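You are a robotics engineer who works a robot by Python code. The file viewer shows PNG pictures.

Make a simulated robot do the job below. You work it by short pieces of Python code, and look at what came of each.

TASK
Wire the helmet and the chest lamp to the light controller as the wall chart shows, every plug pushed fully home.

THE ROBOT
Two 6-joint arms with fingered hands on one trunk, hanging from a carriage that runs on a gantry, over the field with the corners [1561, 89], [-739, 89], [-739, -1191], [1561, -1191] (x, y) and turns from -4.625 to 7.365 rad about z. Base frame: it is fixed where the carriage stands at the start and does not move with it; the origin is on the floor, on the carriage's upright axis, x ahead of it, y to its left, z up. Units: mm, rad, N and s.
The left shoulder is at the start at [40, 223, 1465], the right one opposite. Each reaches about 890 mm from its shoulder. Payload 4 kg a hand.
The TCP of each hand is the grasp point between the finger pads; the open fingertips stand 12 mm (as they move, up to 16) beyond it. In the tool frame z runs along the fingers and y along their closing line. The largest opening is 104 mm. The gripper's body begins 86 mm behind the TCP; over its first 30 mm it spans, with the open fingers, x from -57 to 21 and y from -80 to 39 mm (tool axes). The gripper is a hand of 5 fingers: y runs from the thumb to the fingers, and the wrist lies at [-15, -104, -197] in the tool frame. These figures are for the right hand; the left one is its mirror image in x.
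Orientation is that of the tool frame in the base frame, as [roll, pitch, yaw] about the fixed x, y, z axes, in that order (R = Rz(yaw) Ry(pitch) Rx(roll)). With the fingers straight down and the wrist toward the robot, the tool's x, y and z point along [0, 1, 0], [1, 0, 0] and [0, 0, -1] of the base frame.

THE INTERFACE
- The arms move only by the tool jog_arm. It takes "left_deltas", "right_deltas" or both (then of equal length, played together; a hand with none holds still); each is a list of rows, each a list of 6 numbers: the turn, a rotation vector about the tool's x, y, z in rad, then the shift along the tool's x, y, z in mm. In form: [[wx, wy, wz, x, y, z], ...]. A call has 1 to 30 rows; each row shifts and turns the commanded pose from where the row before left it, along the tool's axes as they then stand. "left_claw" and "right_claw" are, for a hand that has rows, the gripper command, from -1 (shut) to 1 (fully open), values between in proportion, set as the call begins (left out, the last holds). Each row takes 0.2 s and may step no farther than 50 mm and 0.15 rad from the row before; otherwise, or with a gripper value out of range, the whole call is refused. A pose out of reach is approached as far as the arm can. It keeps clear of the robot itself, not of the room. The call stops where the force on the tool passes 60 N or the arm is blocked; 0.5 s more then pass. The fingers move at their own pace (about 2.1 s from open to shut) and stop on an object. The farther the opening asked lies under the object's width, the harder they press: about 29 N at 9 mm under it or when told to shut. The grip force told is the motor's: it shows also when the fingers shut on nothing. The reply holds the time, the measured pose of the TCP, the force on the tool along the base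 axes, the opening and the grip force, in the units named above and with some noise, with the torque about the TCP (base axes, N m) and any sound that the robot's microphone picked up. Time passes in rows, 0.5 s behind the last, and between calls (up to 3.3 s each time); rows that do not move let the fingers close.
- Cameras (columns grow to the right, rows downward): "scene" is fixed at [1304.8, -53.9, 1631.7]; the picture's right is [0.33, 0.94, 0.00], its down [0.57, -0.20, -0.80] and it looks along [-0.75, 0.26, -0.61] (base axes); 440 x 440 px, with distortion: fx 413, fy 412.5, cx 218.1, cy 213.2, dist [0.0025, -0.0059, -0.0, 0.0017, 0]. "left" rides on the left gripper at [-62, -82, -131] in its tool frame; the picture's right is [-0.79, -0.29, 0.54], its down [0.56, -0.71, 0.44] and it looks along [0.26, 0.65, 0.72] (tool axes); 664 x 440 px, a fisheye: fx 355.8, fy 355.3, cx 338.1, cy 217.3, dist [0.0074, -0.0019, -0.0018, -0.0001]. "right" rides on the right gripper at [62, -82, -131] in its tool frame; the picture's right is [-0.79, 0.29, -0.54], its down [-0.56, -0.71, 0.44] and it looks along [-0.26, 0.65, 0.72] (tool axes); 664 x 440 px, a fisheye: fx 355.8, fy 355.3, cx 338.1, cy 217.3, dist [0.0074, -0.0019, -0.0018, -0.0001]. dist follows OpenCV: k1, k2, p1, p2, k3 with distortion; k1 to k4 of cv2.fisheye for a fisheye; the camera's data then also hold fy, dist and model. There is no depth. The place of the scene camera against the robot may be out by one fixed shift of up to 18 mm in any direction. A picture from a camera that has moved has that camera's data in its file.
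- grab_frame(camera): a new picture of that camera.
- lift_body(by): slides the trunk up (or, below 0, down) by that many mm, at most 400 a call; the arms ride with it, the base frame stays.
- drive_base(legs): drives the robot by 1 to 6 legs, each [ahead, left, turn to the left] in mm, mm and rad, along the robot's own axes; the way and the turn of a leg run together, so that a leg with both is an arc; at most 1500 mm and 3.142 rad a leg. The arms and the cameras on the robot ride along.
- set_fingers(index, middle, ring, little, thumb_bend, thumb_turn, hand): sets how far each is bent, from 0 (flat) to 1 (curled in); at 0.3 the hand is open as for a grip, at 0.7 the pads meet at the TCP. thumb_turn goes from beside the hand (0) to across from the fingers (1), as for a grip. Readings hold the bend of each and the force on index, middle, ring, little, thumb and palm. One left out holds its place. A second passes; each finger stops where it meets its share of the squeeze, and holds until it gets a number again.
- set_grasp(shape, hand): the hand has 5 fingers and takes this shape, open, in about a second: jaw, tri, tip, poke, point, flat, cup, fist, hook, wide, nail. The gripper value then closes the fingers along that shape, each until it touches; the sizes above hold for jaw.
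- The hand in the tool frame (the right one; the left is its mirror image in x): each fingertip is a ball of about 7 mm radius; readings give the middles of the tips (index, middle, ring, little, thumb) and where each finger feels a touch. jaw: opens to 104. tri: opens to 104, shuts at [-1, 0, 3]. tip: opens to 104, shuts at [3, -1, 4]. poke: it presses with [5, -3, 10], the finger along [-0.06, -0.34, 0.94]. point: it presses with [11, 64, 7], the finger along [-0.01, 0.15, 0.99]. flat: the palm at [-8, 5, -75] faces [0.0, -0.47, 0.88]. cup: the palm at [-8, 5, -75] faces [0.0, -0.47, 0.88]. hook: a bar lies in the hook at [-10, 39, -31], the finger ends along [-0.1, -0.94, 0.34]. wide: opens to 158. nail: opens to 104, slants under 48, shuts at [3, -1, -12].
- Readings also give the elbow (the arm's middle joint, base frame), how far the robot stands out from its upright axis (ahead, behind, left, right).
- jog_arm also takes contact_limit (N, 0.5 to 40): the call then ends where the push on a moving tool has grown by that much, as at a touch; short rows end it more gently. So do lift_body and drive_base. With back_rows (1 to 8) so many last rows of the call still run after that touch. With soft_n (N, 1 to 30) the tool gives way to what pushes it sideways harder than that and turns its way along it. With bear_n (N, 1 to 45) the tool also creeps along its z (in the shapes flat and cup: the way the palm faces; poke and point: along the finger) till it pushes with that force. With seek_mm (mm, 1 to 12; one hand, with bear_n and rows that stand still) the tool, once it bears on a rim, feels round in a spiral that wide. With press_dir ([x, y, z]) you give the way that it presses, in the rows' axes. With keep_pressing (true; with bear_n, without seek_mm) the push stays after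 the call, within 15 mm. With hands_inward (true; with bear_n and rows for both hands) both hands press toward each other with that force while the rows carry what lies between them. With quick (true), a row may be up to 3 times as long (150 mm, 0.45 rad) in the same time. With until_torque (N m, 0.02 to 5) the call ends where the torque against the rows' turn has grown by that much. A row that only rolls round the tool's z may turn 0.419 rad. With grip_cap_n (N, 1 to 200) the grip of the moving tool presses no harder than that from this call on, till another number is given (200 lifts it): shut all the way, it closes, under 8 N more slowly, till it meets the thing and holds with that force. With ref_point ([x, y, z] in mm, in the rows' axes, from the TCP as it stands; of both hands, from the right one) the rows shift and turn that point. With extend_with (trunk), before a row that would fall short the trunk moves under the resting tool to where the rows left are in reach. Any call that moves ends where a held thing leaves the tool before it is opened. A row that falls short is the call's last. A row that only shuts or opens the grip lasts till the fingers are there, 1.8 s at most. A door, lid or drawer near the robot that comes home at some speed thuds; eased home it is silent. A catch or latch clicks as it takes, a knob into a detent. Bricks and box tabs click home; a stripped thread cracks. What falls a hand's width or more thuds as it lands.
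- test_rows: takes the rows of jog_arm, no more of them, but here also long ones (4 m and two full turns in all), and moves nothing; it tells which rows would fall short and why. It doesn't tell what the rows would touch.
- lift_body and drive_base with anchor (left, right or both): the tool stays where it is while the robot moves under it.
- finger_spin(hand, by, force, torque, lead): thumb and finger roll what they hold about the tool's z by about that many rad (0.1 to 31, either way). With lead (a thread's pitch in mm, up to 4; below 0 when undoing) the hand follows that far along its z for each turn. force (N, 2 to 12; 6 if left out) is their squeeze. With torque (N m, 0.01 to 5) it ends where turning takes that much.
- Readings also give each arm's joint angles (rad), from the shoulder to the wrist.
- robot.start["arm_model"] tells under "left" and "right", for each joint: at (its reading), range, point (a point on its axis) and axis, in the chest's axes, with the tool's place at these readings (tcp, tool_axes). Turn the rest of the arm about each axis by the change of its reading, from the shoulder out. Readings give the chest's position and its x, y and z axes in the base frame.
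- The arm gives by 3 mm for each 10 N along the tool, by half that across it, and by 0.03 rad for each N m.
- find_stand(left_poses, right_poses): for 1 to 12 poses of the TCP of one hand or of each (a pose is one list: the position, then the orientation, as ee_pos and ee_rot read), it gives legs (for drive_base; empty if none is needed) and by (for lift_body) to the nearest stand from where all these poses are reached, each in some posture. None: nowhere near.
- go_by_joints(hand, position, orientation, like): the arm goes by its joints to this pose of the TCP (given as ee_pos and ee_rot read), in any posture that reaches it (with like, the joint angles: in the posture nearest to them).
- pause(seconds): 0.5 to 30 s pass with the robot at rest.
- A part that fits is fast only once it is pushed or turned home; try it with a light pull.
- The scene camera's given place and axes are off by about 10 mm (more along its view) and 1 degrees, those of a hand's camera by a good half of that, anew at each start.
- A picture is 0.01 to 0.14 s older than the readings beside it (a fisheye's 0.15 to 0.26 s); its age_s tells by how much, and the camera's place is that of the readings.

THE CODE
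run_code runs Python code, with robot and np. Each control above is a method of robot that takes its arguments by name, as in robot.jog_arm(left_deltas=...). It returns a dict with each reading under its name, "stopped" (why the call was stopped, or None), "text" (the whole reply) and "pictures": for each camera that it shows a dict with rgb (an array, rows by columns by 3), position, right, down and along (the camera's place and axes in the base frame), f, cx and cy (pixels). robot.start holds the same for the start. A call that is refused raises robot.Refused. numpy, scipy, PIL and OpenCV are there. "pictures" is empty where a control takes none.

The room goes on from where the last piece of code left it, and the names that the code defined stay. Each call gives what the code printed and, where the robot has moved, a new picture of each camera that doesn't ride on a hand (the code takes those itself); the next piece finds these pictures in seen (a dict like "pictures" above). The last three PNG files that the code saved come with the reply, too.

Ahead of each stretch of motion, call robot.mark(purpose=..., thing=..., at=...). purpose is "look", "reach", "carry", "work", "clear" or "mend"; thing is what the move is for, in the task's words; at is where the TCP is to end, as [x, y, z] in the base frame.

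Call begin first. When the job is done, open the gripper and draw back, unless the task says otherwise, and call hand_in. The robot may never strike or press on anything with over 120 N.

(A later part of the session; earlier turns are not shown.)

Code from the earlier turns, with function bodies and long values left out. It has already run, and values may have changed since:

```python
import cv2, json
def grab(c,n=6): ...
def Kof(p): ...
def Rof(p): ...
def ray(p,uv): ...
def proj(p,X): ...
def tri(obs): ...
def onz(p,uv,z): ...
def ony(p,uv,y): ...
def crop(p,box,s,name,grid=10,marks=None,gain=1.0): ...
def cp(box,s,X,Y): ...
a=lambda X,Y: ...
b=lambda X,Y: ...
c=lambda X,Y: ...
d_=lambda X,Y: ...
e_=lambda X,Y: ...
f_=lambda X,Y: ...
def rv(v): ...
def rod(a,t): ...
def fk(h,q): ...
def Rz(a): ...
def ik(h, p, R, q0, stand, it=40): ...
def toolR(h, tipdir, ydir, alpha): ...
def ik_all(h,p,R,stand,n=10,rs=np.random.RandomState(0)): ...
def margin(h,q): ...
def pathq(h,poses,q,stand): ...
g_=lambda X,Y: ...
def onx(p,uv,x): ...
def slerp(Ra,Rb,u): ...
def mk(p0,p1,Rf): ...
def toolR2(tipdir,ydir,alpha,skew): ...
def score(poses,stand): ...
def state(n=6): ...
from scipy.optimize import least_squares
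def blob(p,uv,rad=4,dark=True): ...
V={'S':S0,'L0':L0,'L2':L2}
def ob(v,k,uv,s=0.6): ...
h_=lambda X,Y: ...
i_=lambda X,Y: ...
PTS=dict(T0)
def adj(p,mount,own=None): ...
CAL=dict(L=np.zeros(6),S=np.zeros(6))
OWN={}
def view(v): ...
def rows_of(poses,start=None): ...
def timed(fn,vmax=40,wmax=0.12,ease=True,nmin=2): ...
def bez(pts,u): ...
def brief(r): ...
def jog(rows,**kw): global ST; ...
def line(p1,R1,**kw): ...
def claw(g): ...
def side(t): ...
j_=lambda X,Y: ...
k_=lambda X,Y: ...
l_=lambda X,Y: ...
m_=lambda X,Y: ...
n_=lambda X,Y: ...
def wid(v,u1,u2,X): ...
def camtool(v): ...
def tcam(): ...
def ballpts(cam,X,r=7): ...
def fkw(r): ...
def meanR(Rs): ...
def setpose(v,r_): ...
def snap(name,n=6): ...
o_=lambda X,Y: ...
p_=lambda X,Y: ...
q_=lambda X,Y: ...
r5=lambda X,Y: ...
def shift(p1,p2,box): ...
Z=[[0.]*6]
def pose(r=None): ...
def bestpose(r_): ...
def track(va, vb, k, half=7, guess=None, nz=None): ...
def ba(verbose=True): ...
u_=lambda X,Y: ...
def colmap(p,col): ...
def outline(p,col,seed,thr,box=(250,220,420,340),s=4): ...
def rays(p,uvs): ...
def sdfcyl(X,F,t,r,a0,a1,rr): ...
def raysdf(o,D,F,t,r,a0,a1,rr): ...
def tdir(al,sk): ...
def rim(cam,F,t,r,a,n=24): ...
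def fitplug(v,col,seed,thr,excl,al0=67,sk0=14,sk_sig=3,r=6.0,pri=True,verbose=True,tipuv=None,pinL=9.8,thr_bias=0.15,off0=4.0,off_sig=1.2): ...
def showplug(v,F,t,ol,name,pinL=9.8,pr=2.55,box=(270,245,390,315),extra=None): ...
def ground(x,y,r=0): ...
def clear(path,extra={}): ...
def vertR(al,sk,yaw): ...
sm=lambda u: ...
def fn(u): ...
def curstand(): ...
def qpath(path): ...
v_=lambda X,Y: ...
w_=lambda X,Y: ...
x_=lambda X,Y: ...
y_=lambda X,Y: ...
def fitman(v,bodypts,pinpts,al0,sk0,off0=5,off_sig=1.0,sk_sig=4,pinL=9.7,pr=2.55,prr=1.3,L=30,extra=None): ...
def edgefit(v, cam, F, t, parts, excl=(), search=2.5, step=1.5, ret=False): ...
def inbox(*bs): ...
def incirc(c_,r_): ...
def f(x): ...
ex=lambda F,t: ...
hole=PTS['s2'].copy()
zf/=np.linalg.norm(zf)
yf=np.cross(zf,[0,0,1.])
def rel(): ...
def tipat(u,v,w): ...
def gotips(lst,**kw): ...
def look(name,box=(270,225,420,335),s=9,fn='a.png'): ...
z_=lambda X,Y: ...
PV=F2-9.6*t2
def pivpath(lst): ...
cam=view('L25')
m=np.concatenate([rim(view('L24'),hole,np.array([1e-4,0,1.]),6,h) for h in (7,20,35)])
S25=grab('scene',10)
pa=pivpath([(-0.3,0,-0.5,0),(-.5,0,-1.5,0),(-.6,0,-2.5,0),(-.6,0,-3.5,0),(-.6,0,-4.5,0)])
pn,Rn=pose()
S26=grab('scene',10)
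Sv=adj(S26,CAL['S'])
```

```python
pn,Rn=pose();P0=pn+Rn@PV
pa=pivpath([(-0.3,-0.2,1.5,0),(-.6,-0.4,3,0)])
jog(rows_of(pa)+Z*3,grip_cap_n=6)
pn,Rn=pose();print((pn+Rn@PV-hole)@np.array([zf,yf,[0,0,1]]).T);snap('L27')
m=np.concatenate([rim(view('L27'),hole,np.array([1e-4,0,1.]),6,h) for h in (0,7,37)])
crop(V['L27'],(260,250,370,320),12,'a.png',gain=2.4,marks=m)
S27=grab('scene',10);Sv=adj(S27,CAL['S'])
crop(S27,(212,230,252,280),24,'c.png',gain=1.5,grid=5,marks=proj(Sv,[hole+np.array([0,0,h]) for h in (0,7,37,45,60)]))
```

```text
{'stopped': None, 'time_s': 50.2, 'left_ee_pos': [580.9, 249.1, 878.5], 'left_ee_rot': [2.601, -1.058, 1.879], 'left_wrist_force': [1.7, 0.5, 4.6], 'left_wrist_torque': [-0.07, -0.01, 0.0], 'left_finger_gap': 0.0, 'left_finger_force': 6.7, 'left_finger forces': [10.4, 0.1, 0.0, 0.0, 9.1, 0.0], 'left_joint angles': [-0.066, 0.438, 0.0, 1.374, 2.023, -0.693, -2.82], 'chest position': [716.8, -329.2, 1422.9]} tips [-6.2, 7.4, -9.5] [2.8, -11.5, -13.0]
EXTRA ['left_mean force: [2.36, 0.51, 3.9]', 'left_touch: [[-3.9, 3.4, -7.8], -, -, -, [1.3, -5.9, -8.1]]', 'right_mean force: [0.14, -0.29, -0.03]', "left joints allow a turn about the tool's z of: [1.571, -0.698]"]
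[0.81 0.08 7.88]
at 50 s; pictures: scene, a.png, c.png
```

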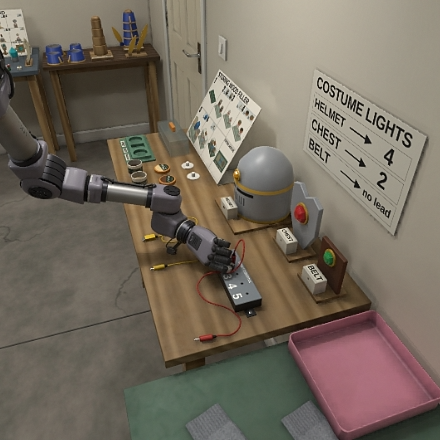

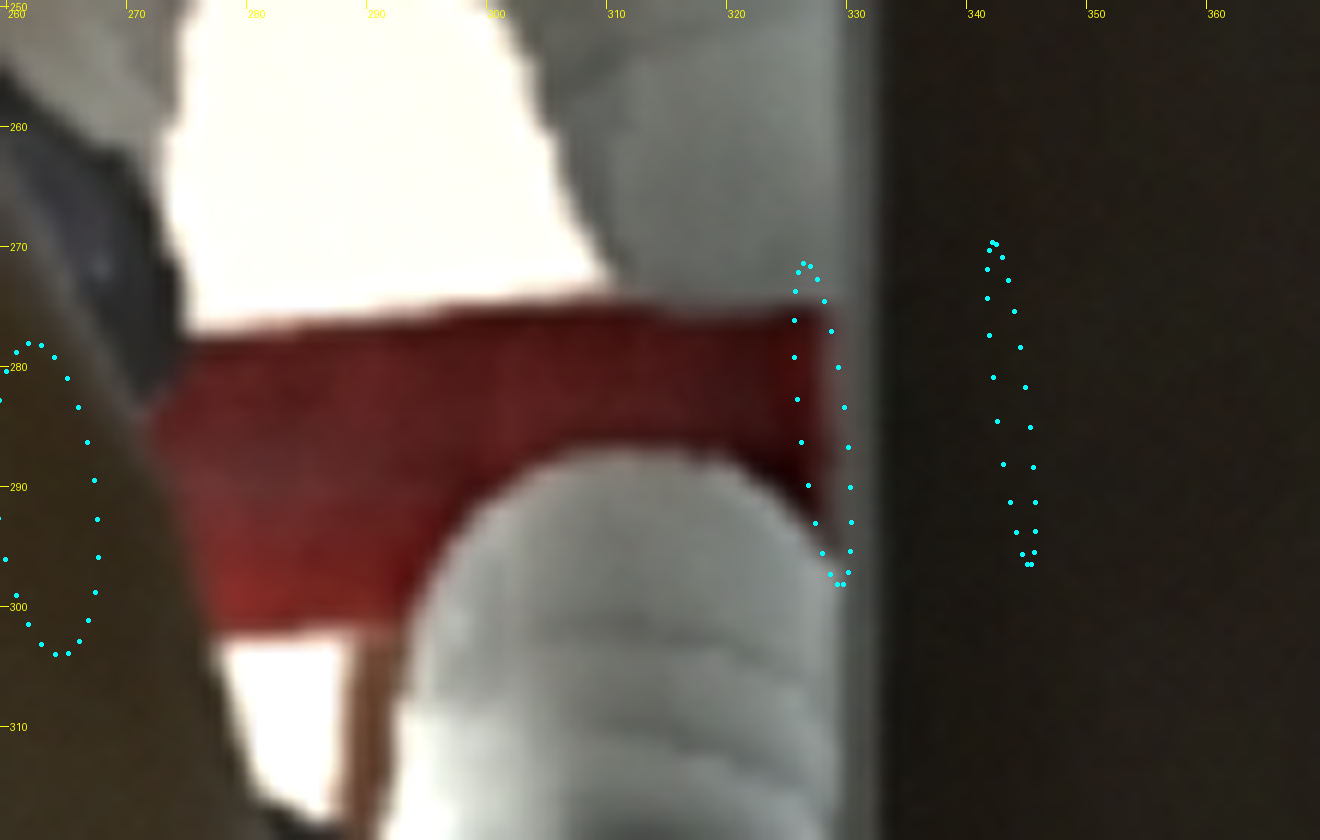

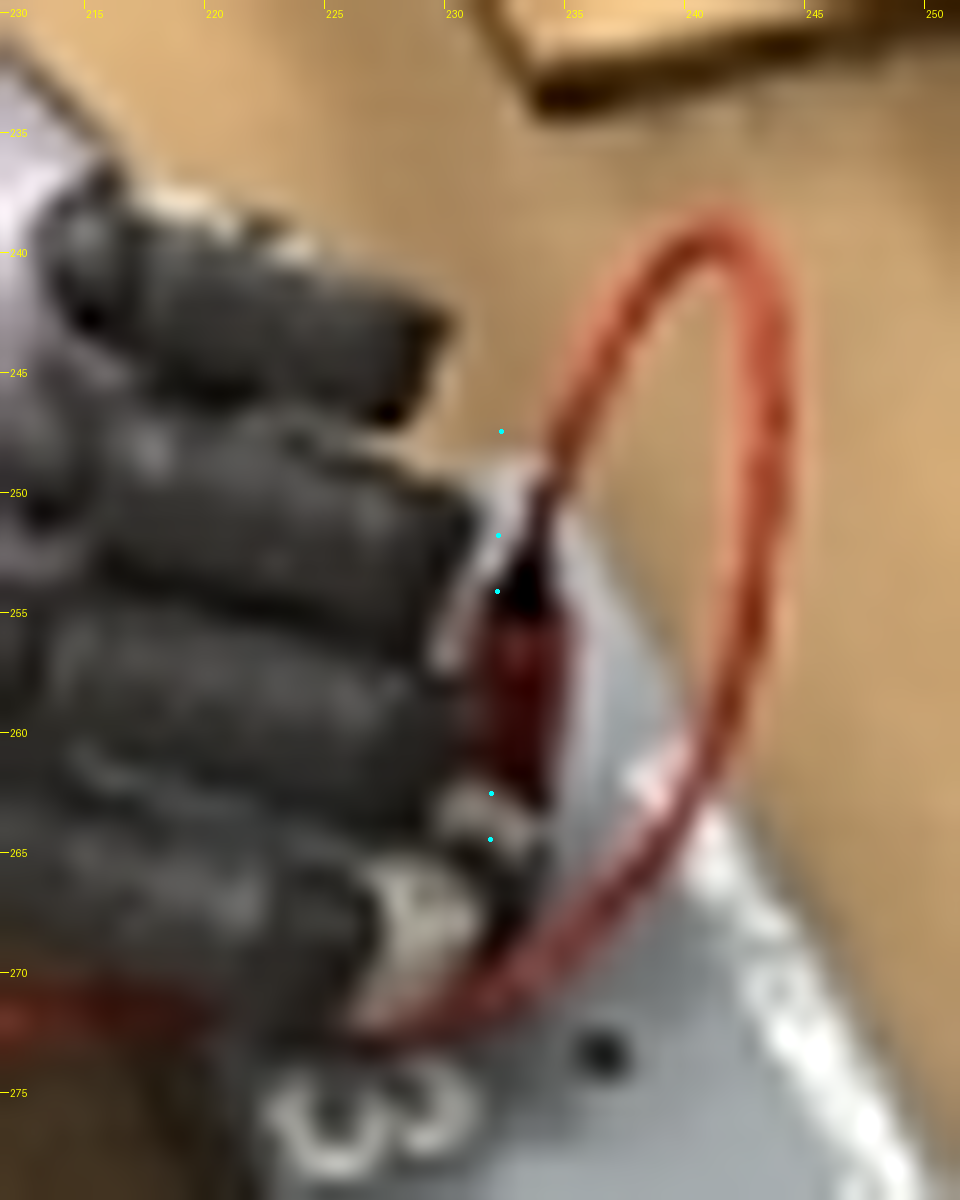

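```python
def sdfbox(X,b):
    x0,x1,y0,y1,z1,rv_,rt=b
    q=np.stack([np.abs(X[...,0]-(x0+x1)/2)-((x1-x0)/2-rv_),np.abs(X[...,1]-(y0+y1)/2)-((y1-y0)/2-rv_)],-1)
    d2=np.linalg.norm(np.maximum(q,0),axis=-1)+np.minimum(q.max(-1),0)-rv_
    a_,b_=d2+rt,X[...,2]-z1+rt
    return np.hypot(np.maximum(a_,0),np.maximum(b_,0))+np.minimum(np.maximum(a_,b_),0)-rt
def rayboxd(o,D,b):
    ss=np.arange(55,290,1.0);d=sdfbox(o+ss[None,:,None]*D[:,None],b);i=d.argmin(1)
    s2=ss[i][:,None]+np.linspace(-1,1,11)[None];d=sdfbox(o+s2[...,None]*D[:,None],b);return d.min(1),ss[i]
def scan(v,p0,p1,n,dirn,srch=5):
    I=cv2.GaussianBlur(V[v]['rgb'].astype(np.float32).mean(2),(0,0),0.6);out=[]
    for u in np.linspace(0,1,n):
        p=np.array(p0)*(1-u)+np.array(p1)*u;s_=np.arange(-srch,srch+.01,.25);q=p+s_[:,None]*np.array(dirn)
        if q[:,1].max()>438 or q.min()<1: continue
        pr=cv2.remap(I,q[None,:,0].astype(np.float32),q[None,:,1].astype(np.float32),cv2.INTER_CUBIC)[0]
        g=pr[:-4]-pr[4:];i=g.argmax()
        if 2<i<len(g)-3 and g[i]>8:
            w=np.maximum(g-.5*g[i],0)*(np.abs(np.arange(len(g))-i)<=6);out.append(p+np.array(dirn)*(w@s_[2:-2])/w.sum())
    return out
BOX=[515.6,705.5,201.8,269.6,870.2,3,1.0]
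ED={}
for v in ('L19','L20','L21','L22','L23','L24','L25','L26','L27'):
    cam=view(v);E=[]
    for X in np.r_[np.linspace([690,202.3,870],[530,202.3,870],14),np.linspace([516,210,870],[516,262,870],6)]:
        p=proj(cam,X)[0];E+=scan(v,p,p,1,(1,0))
    for zz in np.linspace(846,866,5):
        p=proj(cam,[704.5,202.3,zz])[0];E+=scan(v,p,p,1,(0,1))
        p=proj(cam,[516.2,268.8,zz])[0];E+=scan(v,p,p,1,(0,-1))
    ED[v]=np.array(E)
crop(V['L27'],(0,0,664,440),2,'a.png',grid=50,gain=1.5,marks=ED['L27'])
vs=list(ED)
def f(x):
    b=list(x[:5])+[3,1.0];res=[(x[:5]-np.array(BOX[:5]))/np.array([.5,.7,.4,.5,.7])]
    for i,v in enumerate(vs):
        ow=x[5+6*i:11+6*i];cam=adj(V[v],CAL['L'],ow+OWN['L18']*.5);d,s_=rayboxd(cam['position'],rays(cam,ED[v]),b)
        res+=[d/s_*356/0.35,ow[:3]/0.0015,ow[3:]/0.5]
    return np.concatenate(res)
s=least_squares(f,np.r_[BOX[:5],np.zeros(6*len(vs))],x_scale=np.r_[np.ones(5),np.tile([.003]*3+[1]*3,len(vs))],loss='soft_l1',max_nfev=12,diff_step=None)
print(s.x[:5],np.median(np.abs(s.fun))*.35)
for i,v in enumerate(vs):
    OWN[v]=s.x[5+6*i:11+6*i]+OWN['L18']*.5;print(v,len(ED[v]),OWN[v][:3]*1000,OWN[v][3:],'hole px',proj(view(v),np.r_[hole[:2],s.x[4]])[0],'camz',view(v)['position'][2].round(1))
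```

```text
[515.24 704.67 201.09 270.64 868.98] 0.21135812777791052
L19 28 [ 1.53 -1.45  0.31] [-0.02  0.22 -0.18] hole px [380.87 260.79] camz 867.3
L20 24 [-0.16 -4.48 -0.24] [-0.34 -0.02 -0.37] hole px [372.71 268.36] camz 863.4
L21 22 [-0.3  -4.85 -0.61] [-0.11 -0.28 -0.26] hole px [366.46 267.87] camz 860.8
L22 29 [ 0.72 -0.59 -0.69] [-0.16 -0.5  -0.23] hole px [368.51 273.38] camz 861.6
L23 28 [ 0.14 -0.54 -0.66] [-0.3  -0.44 -0.29] hole px [369.48 278.27] camz 861.5
L24 22 [ 0.09 -3.15  0.2 ] [ 0.24  0.19 -0.  ] hole px [356.03 280.85] camz 859.4
L25 23 [ 0.58 -2.66 -0.11] [ 0.33  0.12 -0.11] hole px [351.58 282.05] camz 857.4
L26 20 [ 0.09 -0.56 -0.29] [ 0.27 -0.02 -0.01] hole px [343.91 284.76] camz 853.5
L27 27 [-0.02 -0.3  -0.34] [-0.16 -0.37 -0.13] hole px [346.86 283.06] camz 855.1
at 50 s; pictures: a.png
```

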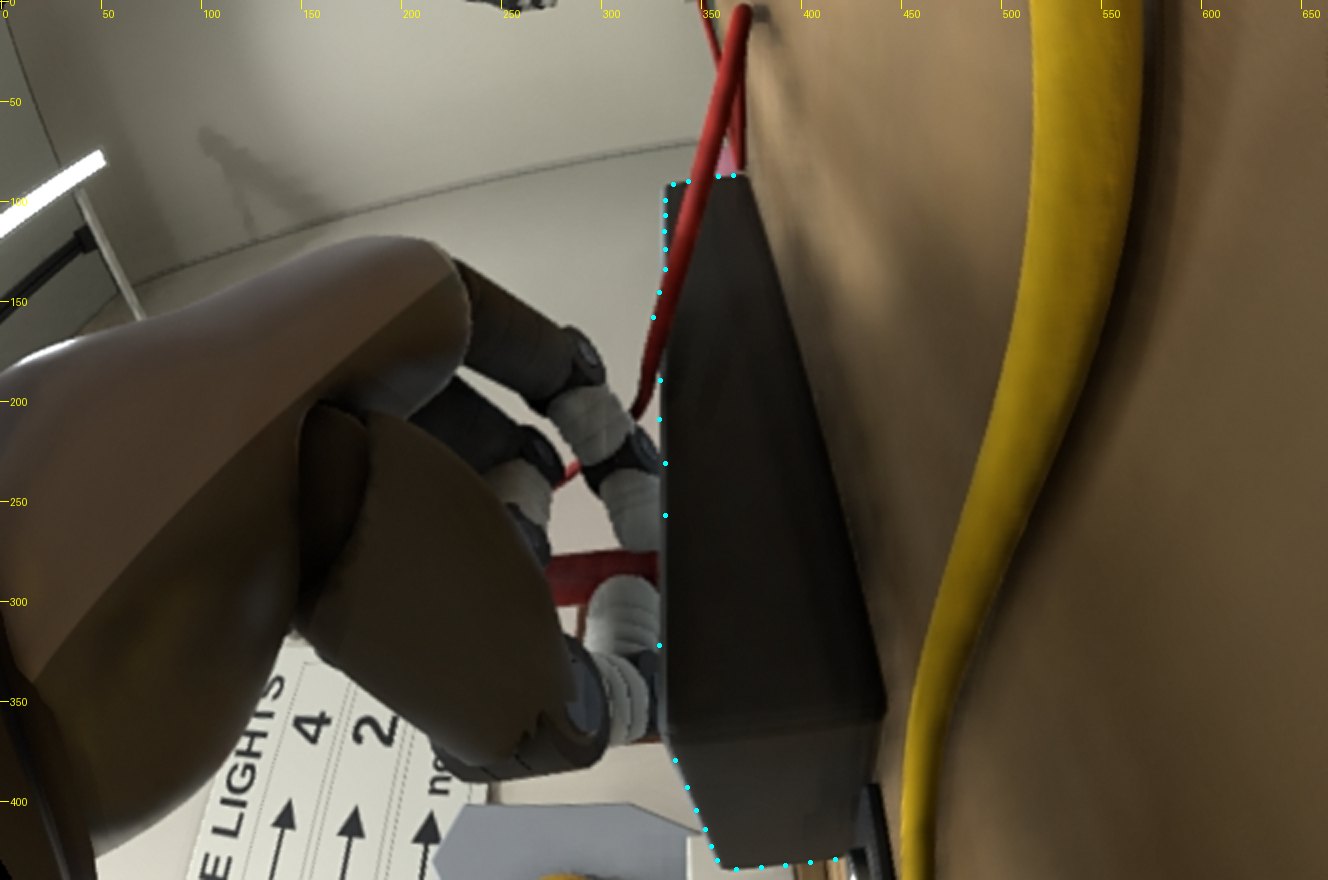

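```python
robot.mark(purpose='clear',thing='red lead in socket 2',at=[578,238,900])
pn,Rn=pose();P0=pn+Rn@PV
pa=pivpath([(0,0,0.8,0),(0,0,2.2,0),(-0.5,0,5,0.5),(-3,0,11,2),(-7,0,17,4),(-9,0,20,5)])
jog(rows_of(pa)+Z*2,left_claw=claw(34),grip_cap_n=200)
snap('L28');print(view('L28')['position'])
m=np.concatenate([rim(view('L28'),hole,np.array([1e-4,0,1.]),r_,h,12) for r_,h in ((3,0),(6,6.5),(6,36.5))])
crop(V['L28'],(260,220,440,340),7,'a.png',gain=1.8,marks=m)
S28=grab('scene',10);Sv=adj(S28,CAL['S'])
crop(S28,(202,220,262,280),16,'c.png',gain=1.5,grid=5,marks=proj(Sv,[hole+np.array([0,0,h]) for h in (0,7,37,45,60)]))
```

```text
{'stopped': None, 'time_s': 53.5, 'left_ee_pos': [574.2, 239.3, 897.5], 'left_ee_rot': [2.698, -0.985, 1.795], 'left_wrist_force': [0.2, 0.1, -0.2], 'left_wrist_torque': [0.0, -0.02, 0.03], 'left_finger_gap': 35.6, 'left_finger_force': 0.1, 'left_finger forces': [0.1, 0.1, 0.0, 0.1, 0.0, 0.0], 'left_joint angles': [-0.133, 0.463, 0.0, 1.564, 1.784, -0.635, -2.489], 'chest position': [716.6, -329.5, 1422.9]} tips [-7.9, 23.9, -11.9] [-1.3, -24.9, -13.2]
EXTRA ['left_mean force: [-0.27, -0.35, 0.44]', 'right_mean force: [0.77, 0.23, 0.07]', "left joints allow a turn about the tool's z of: [1.571, -0.698]"]
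[470.28 110.07 888.23]
at 53 s; pictures: scene, a.png, c.png
```

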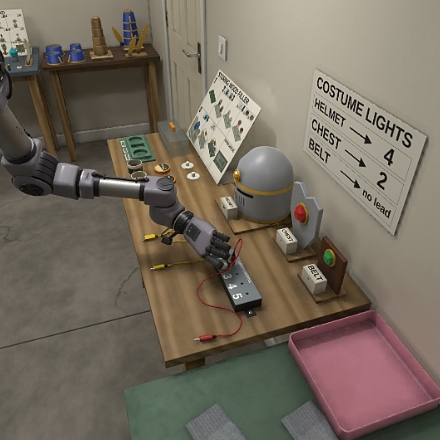

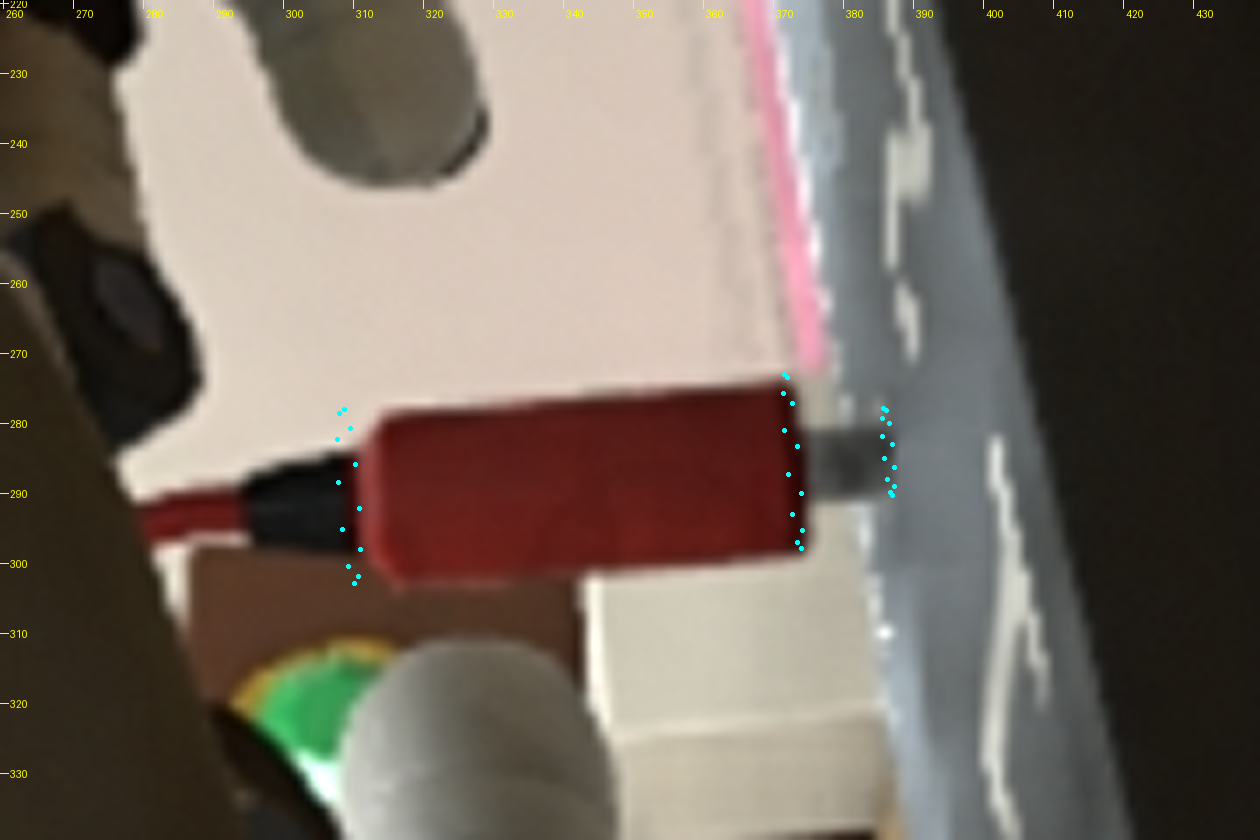

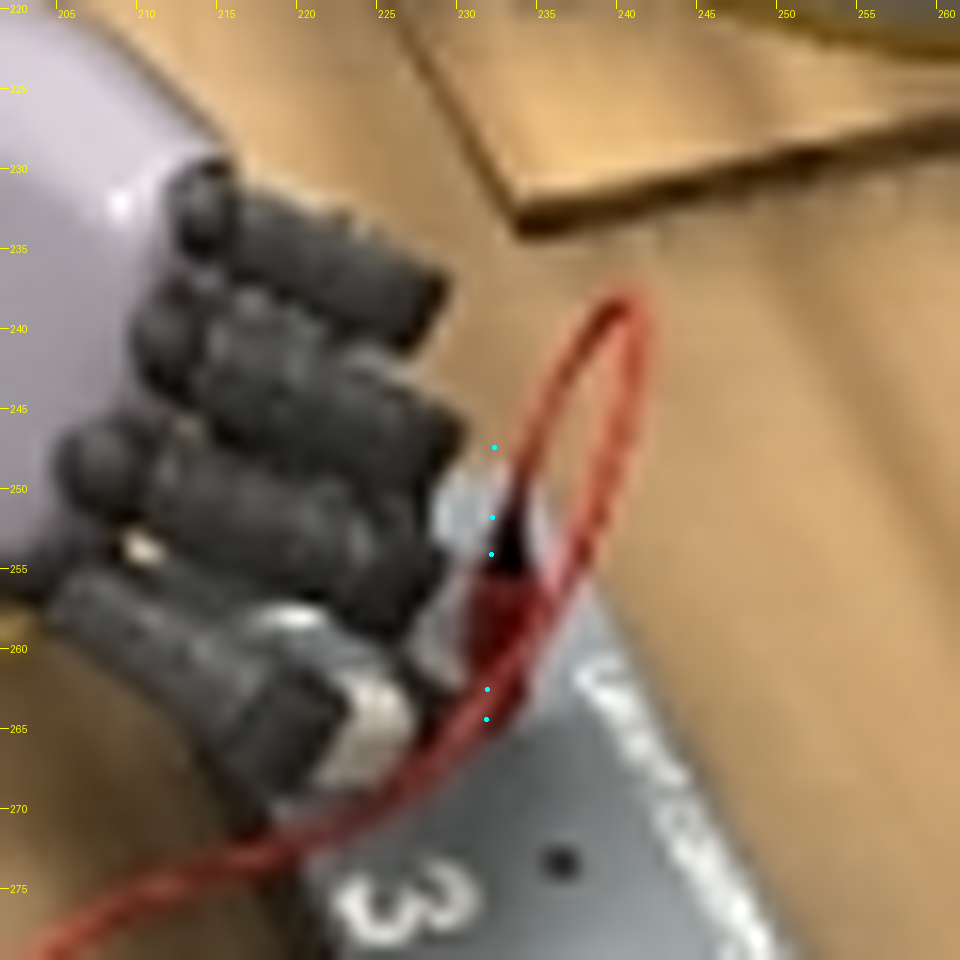

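```python
hole2=hole.copy()
al_t=48
Rt=vertR(al_t,0,-12)
GC=np.array([1.0,-0.5,3.6])   # point of the plug's axis in the tool frame, at the thumb
gpos=hole+np.array([0.3,0.4,5.6+19.5])
pg=gpos-Rt@GC
pb=pg-Rt[:,2]*24+np.array([0,0,3])
robot.mark(purpose='reach',thing='red plug in socket 2',at=pg.round().tolist())
path=line(pb,Rt,vmax=14,wmax=0.1,nmin=4);Q=qpath(path);print(clear(path))
jog(rows_of(path))
r_=robot.set_grasp(shape='tri',hand='left');ST=r_;brief(r_);print(r_['left_fingertips'])
snap('L29')
crop(V['L29'],(0,0,664,440),2,'a.png',grid=50,gain=1.4)
```

```text
margin 0.61 sv 0.2 n 5 [-0.16  0.42  1.81  1.11 -0.85 -1.93] max dq [0.01 0.01 0.07 0.19 0.07 0.16]
{'cam': (np.float64(42.1), 0), 'thumbIP': (np.float64(22.8), 0), 'thumbB': (np.float64(69.4), 0), 'idxPIP': (np.float64(37.3), 0), 'idxDIP': (np.float64(28.1), 0), 'ring': (np.float64(70.7), 0), 'little': (np.float64(89.1), 0), 'littleM': (np.float64(108.3), 0), 'wrist': (np.float64(95.7), 0), 'cuff': (np.float64(91.0), 0)}
{'stopped': None, 'time_s': 54.8, 'left_ee_pos': [572.9, 218.8, 915.4], 'left_ee_rot': [3.14, -0.838, 1.358], 'left_wrist_force': [1.1, -0.2, -1.4], 'left_wrist_torque': [-0.01, -0.01, 0.0], 'left_finger_gap': 35.6, 'left_finger_force': 0.1, 'left_finger forces': [0.0, 0.0, 0.0, 0.0, 0.0, 0.0], 'left_joint angles': [-0.161, 0.417, 0.0, 1.812, 1.11, -0.848, -1.934], 'chest position': [716.6, -329.5, 1422.9]} tips [-7.9, 23.9, -11.9] [-1.3, -24.9, -13.2]
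EXTRA ["left joints allow a turn about the tool's z of: [1.396, -4.014]"]
{'stopped': None, 'time_s': 55.7, 'left_ee_pos': [572.9, 219.2, 915.4], 'left_ee_rot': [3.137, -0.838, 1.36], 'left_wrist_force': [-0.6, -0.1, -0.7], 'left_wrist_torque': [-0.03, -0.05, 0.0], 'left_finger_gap': 94.5, 'left_finger_force': 0.1, 'left_finger forces': [0.0, 0.0, 0.1, 0.1, 0.1, 0.0], 'left_joint angles': [-0.161, 0.417, 0.0, 1.812, 1.112, -0.846, -1.936], 'chest position': [716.6, -329.5, 1422.9]} tips [-10.5, 54.6, 5.0] [0.3, -58.1, 1.2]
[[-10.5, 54.6, 5.0], [10.3, 52.5, 4.7], [25.5, -7.3, -55.7], [42.2, -10.2, -61.9], [0.3, -58.1, 1.2]]
at 56 s; pictures: scene, a.png
```

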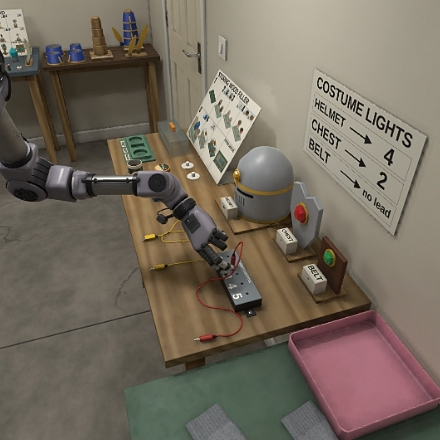

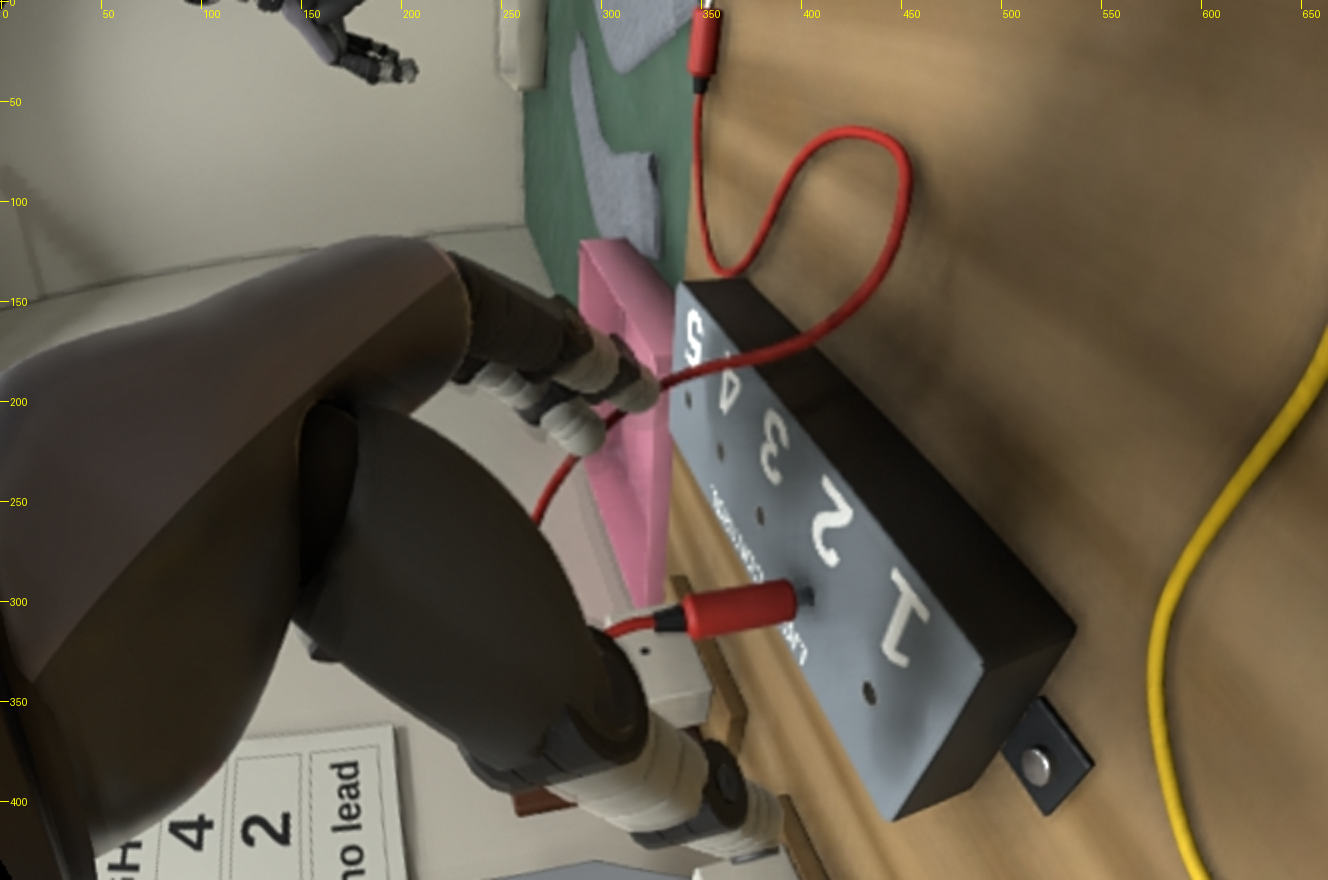

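```python
cam=view('L29')
for k in('s1','s3','s4','s5','beS'):
    g=proj(cam,PTS[k])[0];uv=blob(V['L29'],g,7 if k=='s1' else 5);print(k,g,np.array(uv));ob('L29',k,uv,.4)
p0,R0=pose()
us=[0.01,0.03,0.06,0.1,0.16,0.28,0.46,0.66,0.84,0.96,1]
jog(rows_of([(p0+(pg-p0)*u,slerp(R0,Rt,u)) for u in us])+Z*2,left_claw=claw(22))
snap('L30');pn,Rn=pose();print('grip point rel. hole',pn+Rn@GC-hole);print(ST['left_fingertips'])
def showsock(v,hole,axis,fn,box=(260,220,440,340),s=7,hs=((3,0),(6,0),(6,5.5),(6,35.5)),gain=1.8):
    m=np.concatenate([rim(view(v),hole,np.array(axis,float)+np.array([1e-4,0,0]),r_,h,12) for r_,h in hs])
    crop(V[v],box,s,fn,gain=gain,marks=m)
showsock('L30',hole,(0,0,1),'a.png')
S30=grab('scene',10);Sv=adj(S30,CAL['S'])
crop(S30,(202,220,262,280),16,'c.png',gain=1.5,grid=5,marks=proj(Sv,[hole+np.array([0,0,h]) for h in (0,7,37,45,60)]))
```

```text
s1 [434.17 345.7 ] [434.05 346.17]
s3 [379.91 257.54] [379.74 257.67]
s4 [360.04 225.66] [359.77 225.39]
s5 [343.93 199.95] [343.77 199.58]
beS [322.17 325.27] [322.03 325.1 ]
{'stopped': None, 'time_s': 60.8, 'left_ee_pos': [575.2, 239.6, 897.4], 'left_ee_rot': [-3.14, -0.835, 1.362], 'left_wrist_force': [0.0, 0.6, -0.7], 'left_wrist_torque': [0.02, -0.02, 0.04], 'left_finger_gap': 21.1, 'left_finger_force': 0.0, 'left_finger forces': [0.0, 0.1, 0.0, 0.0, 0.0, 0.0], 'left_joint angles': [-0.084, 0.382, 0.0, 1.693, 1.126, -0.859, -2.005], 'chest position': [716.7, -329.5, 1422.9]} tips [-7.4, 18.6, 4.2] [0.0, -19.2, 3.1]
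EXTRA ['left_mean force: [0.07, -0.18, -0.04]', 'right_mean force: [0.24, 0.05, -0.32]', "left joints allow a turn about the tool's z of: [1.396, -1.047]"]
grip point rel. hole [ 0.32  1.37 25.23]
[[-7.4, 18.6, 4.2], [10.5, 17.6, 4.4], [25.5, -7.3, -55.7], [42.2, -10.2, -61.9], [0.0, -19.2, 3.1]]
at 61 s; pictures: scene, a.png, c.png
```

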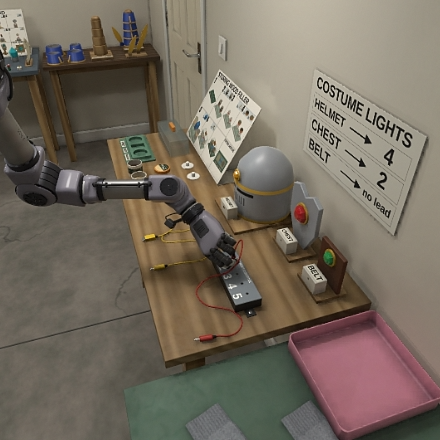

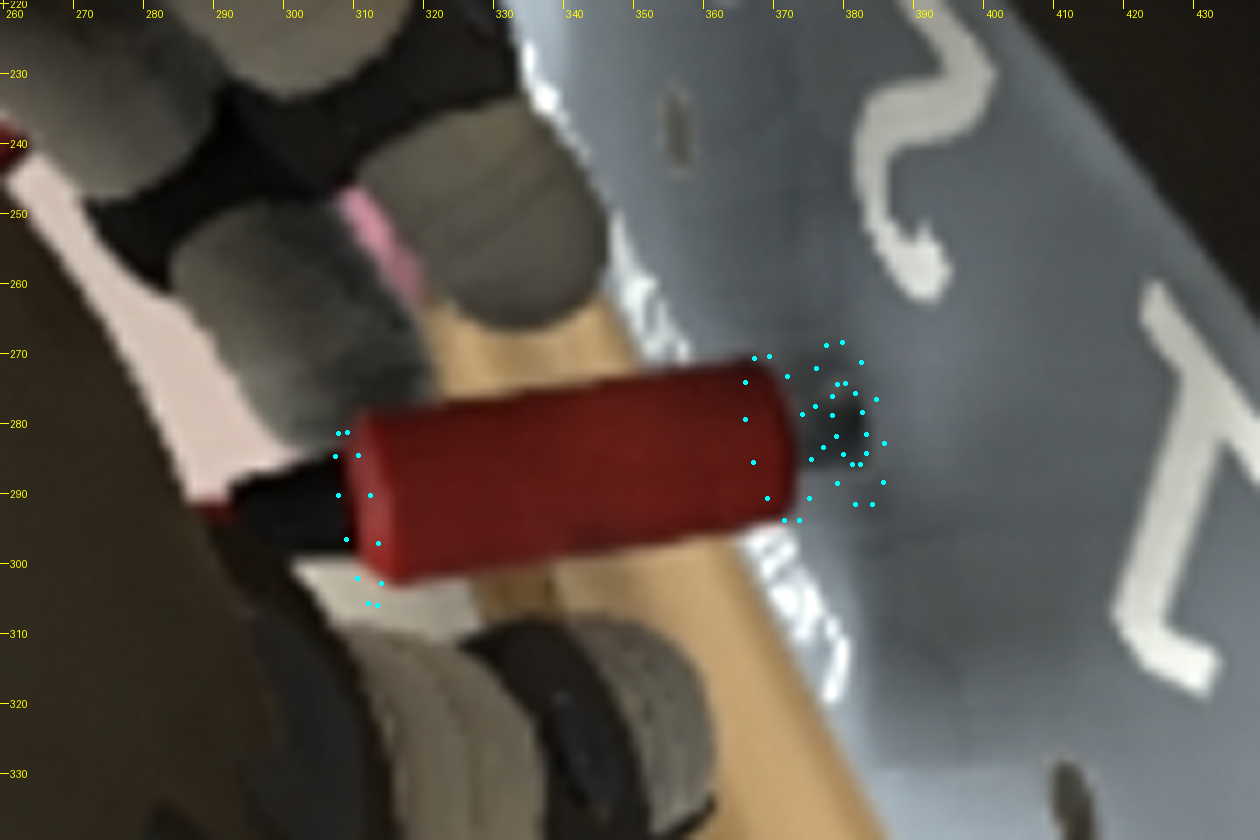

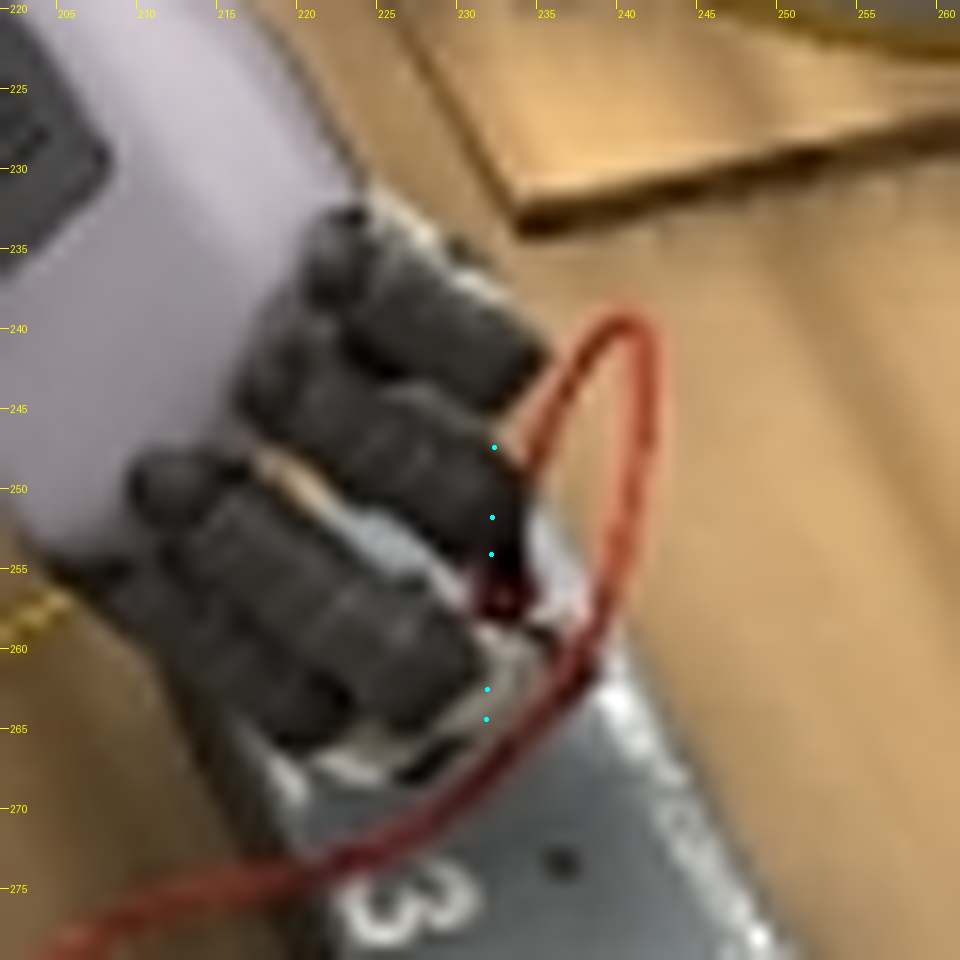

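```python
robot.mark(purpose='work',thing='red plug into socket 2',at=(pg-np.array([0,0,7])).round().tolist())
pn,Rn=pose()
jog(rows_of([(pn+np.array([0,-0.5,-1.0]),Rn)])+Z*3,left_claw=-1,grip_cap_n=200);print(ST['left_fingertips'])
snap('L31');showsock('L31',hole,(0,0,1),'a.png')
pn,Rn=pose();print('grip point rel. hole',pn+Rn@GC-hole)
if ST['left_finger_force']>10 and ST['stopped'] is None:
    down=Rn.T@np.array([0,0,-1.])
    jog(Z*7,bear_n=14,press_dir=down.tolist());print(ST['left_fingertips'])
    snap('L32');showsock('L32',hole,(0,0,1),'b.png')
    pn,Rn=pose();print('grip point rel. hole',pn+Rn@GC-hole)
```

```text
{'stopped': None, 'time_s': 62.1, 'left_ee_pos': [575.3, 239.3, 896.1], 'left_ee_rot': [-3.138, -0.835, 1.36], 'left_wrist_force': [-0.7, -1.6, -0.4], 'left_wrist_torque': [-0.01, 0.02, 0.0], 'left_finger_gap': 4.0, 'left_finger_force': 28.7, 'left_finger forces': [10.4, 12.9, 0.0, 0.0, 23.6, 0.0], 'left_joint angles': [-0.087, 0.382, 0.0, 1.693, 1.126, -0.857, -2.009], 'chest position': [716.6, -329.6, 1422.9]} tips [-6.3, 8.3, 2.9] [0.1, -10.1, 3.6]
EXTRA ['left_mean force: [0.01, -0.2, 0.15]', 'left_touch: [[-4.5, 4.3, 5.0], [8.7, 4.9, 2.5], -, -, [1.6, -5.4, 5.0]]', 'right_mean force: [0.04, -0.21, -0.15]', "left joints allow a turn about the tool's z of: [1.396, -1.047]"]
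[[-6.3, 8.3, 2.9], [10.6, 9.4, 4.4], [26.0, -7.2, -58.0], [40.9, -10.1, -63.9], [0.1, -10.1, 3.6]]
grip point rel. hole [ 0.01  0.64 24.01]
{'stopped': None, 'time_s': 63.6, 'left_ee_pos': [576.4, 239.0, 894.2], 'left_ee_rot': [-3.138, -0.839, 1.36], 'left_wrist_force': [-1.0, -3.8, 13.4], 'left_wrist_torque': [-0.04, 0.03, 0.02], 'left_finger_gap': 2.4, 'left_finger_force': 29.5, 'left_finger forces': [15.8, 17.1, 0.0, 0.0, 32.2, 0.0], 'left_joint angles': [-0.086, 0.379, 0.0, 1.684, 1.136, -0.85, -2.025], 'chest position': [716.5, -329.2, 1423.0]} tips [-6.3, 8.3, 2.9] [1.1, -9.5, 3.7]
EXTRA ['left_mean force: [-0.76, -3.47, 11.69]', 'left_touch: [[-5.0, 4.8, 5.5], [8.7, 3.8, 2.8], -, -, [2.0, -6.0, 4.0]]', 'right_mean force: [-0.06, -0.12, 0.28]', "left joints allow a turn about the tool's z of: [1.396, -1.047]"]
[[-6.3, 8.3, 2.9], [10.6, 9.4, 4.4], [25.9, -5.3, -65.1], [42.7, -8.2, -70.1], [1.1, -9.5, 3.7]]
grip point rel. hole [ 0.95  0.9  22.2 ]
at 64 s; pictures: scene, a.png, b.png
```

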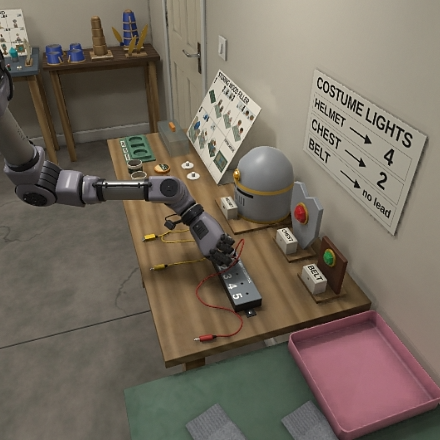

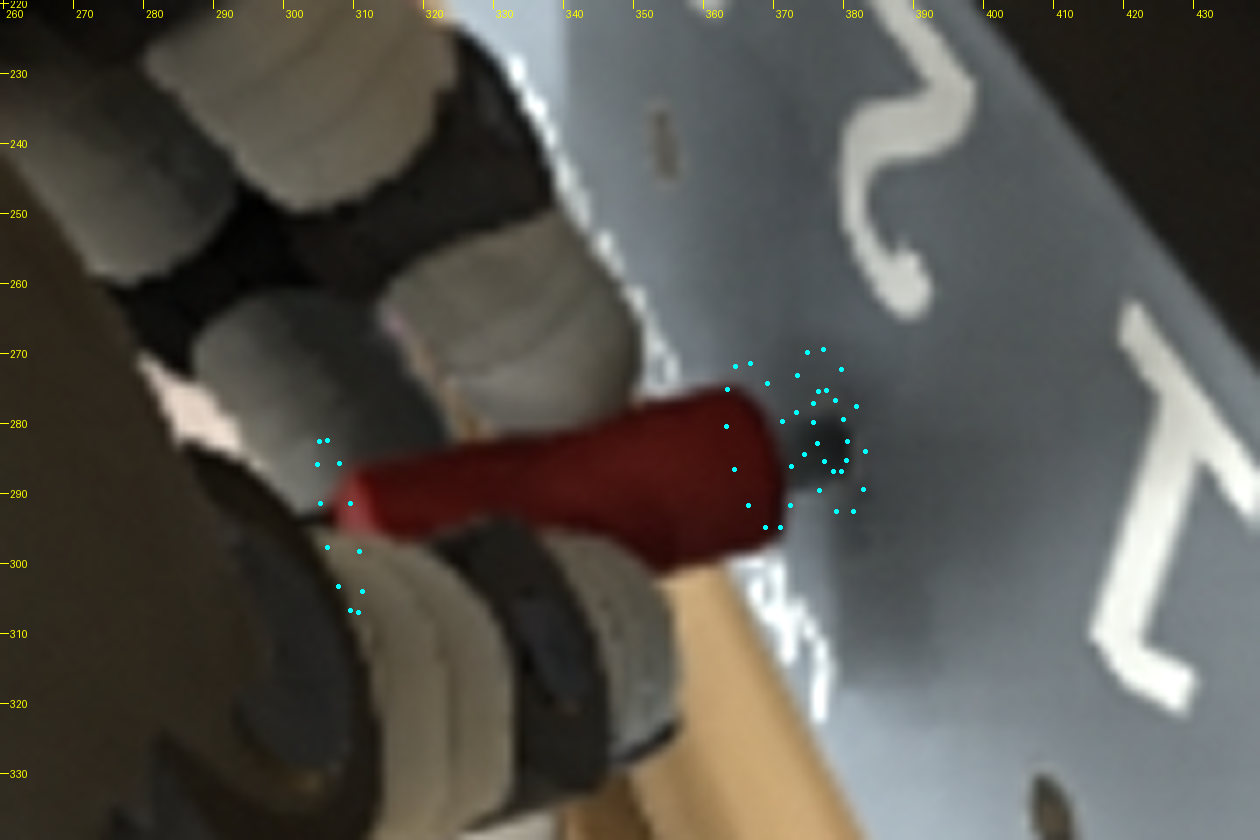

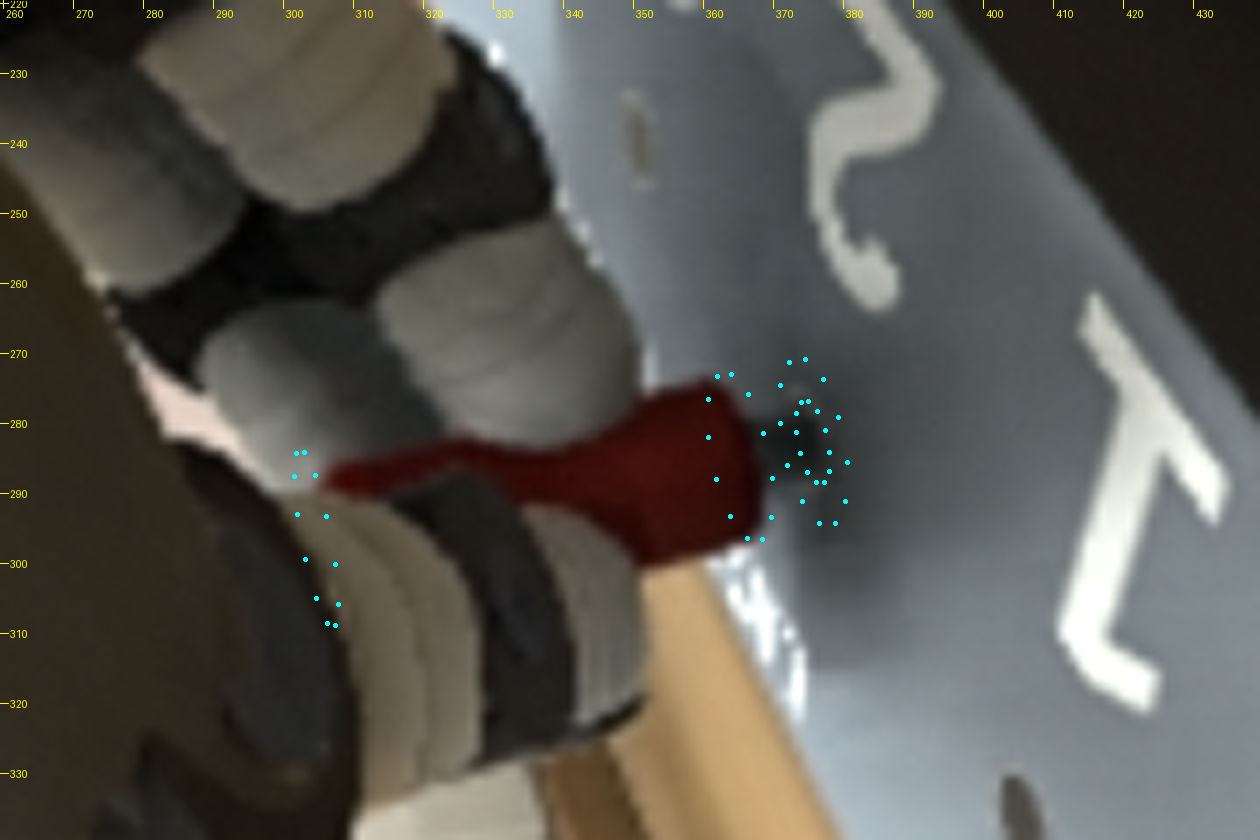

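```python
pn,Rn=pose();down=Rn.T@np.array([0,0,-1.])
pa=[(pn+np.array([dx,dy,0]),Rn) for dx,dy in((0,-0.7),(0,-1.4),(0,-2.0))]
jog(rows_of(pa)+Z*4,bear_n=20,press_dir=down.tolist());print(ST['left_fingertips'])
snap('L33');showsock('L33',hole,(0,0,1),'b.png')
pn,Rn=pose();print('grip point rel. hole',pn+Rn@GC-hole)
```

```text
{'stopped': None, 'time_s': 65.3, 'left_ee_pos': [575.5, 236.1, 889.2], 'left_ee_rot': [3.141, -0.847, 1.363], 'left_wrist_force': [-2.0, -5.4, 19.9], 'left_wrist_torque': [0.04, -0.07, 0.01], 'left_finger_gap': 2.4, 'left_finger_force': 29.0, 'left_finger forces': [14.4, 18.0, 0.0, 0.0, 34.0, 0.0], 'left_joint angles': [-0.089, 0.374, 0.0, 1.669, 1.148, -0.838, -2.053], 'chest position': [716.3, -329.1, 1423.1]} tips [-6.2, 7.3, 3.3] [1.9, -10.4, 3.0]
EXTRA ['left_mean force: [-0.63, -4.35, 15.86]', 'left_touch: [[-4.7, 3.6, 5.3], [8.5, 5.3, 3.0], -, -, [2.2, -6.5, 3.8]]', 'right_mean force: [-0.39, -0.2, 0.07]', "left joints allow a turn about the tool's z of: [1.396, -0.873]", 'heard: snap']
[[-6.2, 7.3, 3.3], [10.6, 9.4, 4.4], [27.1, -4.2, -65.7], [42.7, -6.5, -70.2], [1.9, -10.4, 3.0]]
grip point rel. hole [ 0.33 -1.29 16.92]
at 65 s; pictures: scene, b.png
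```

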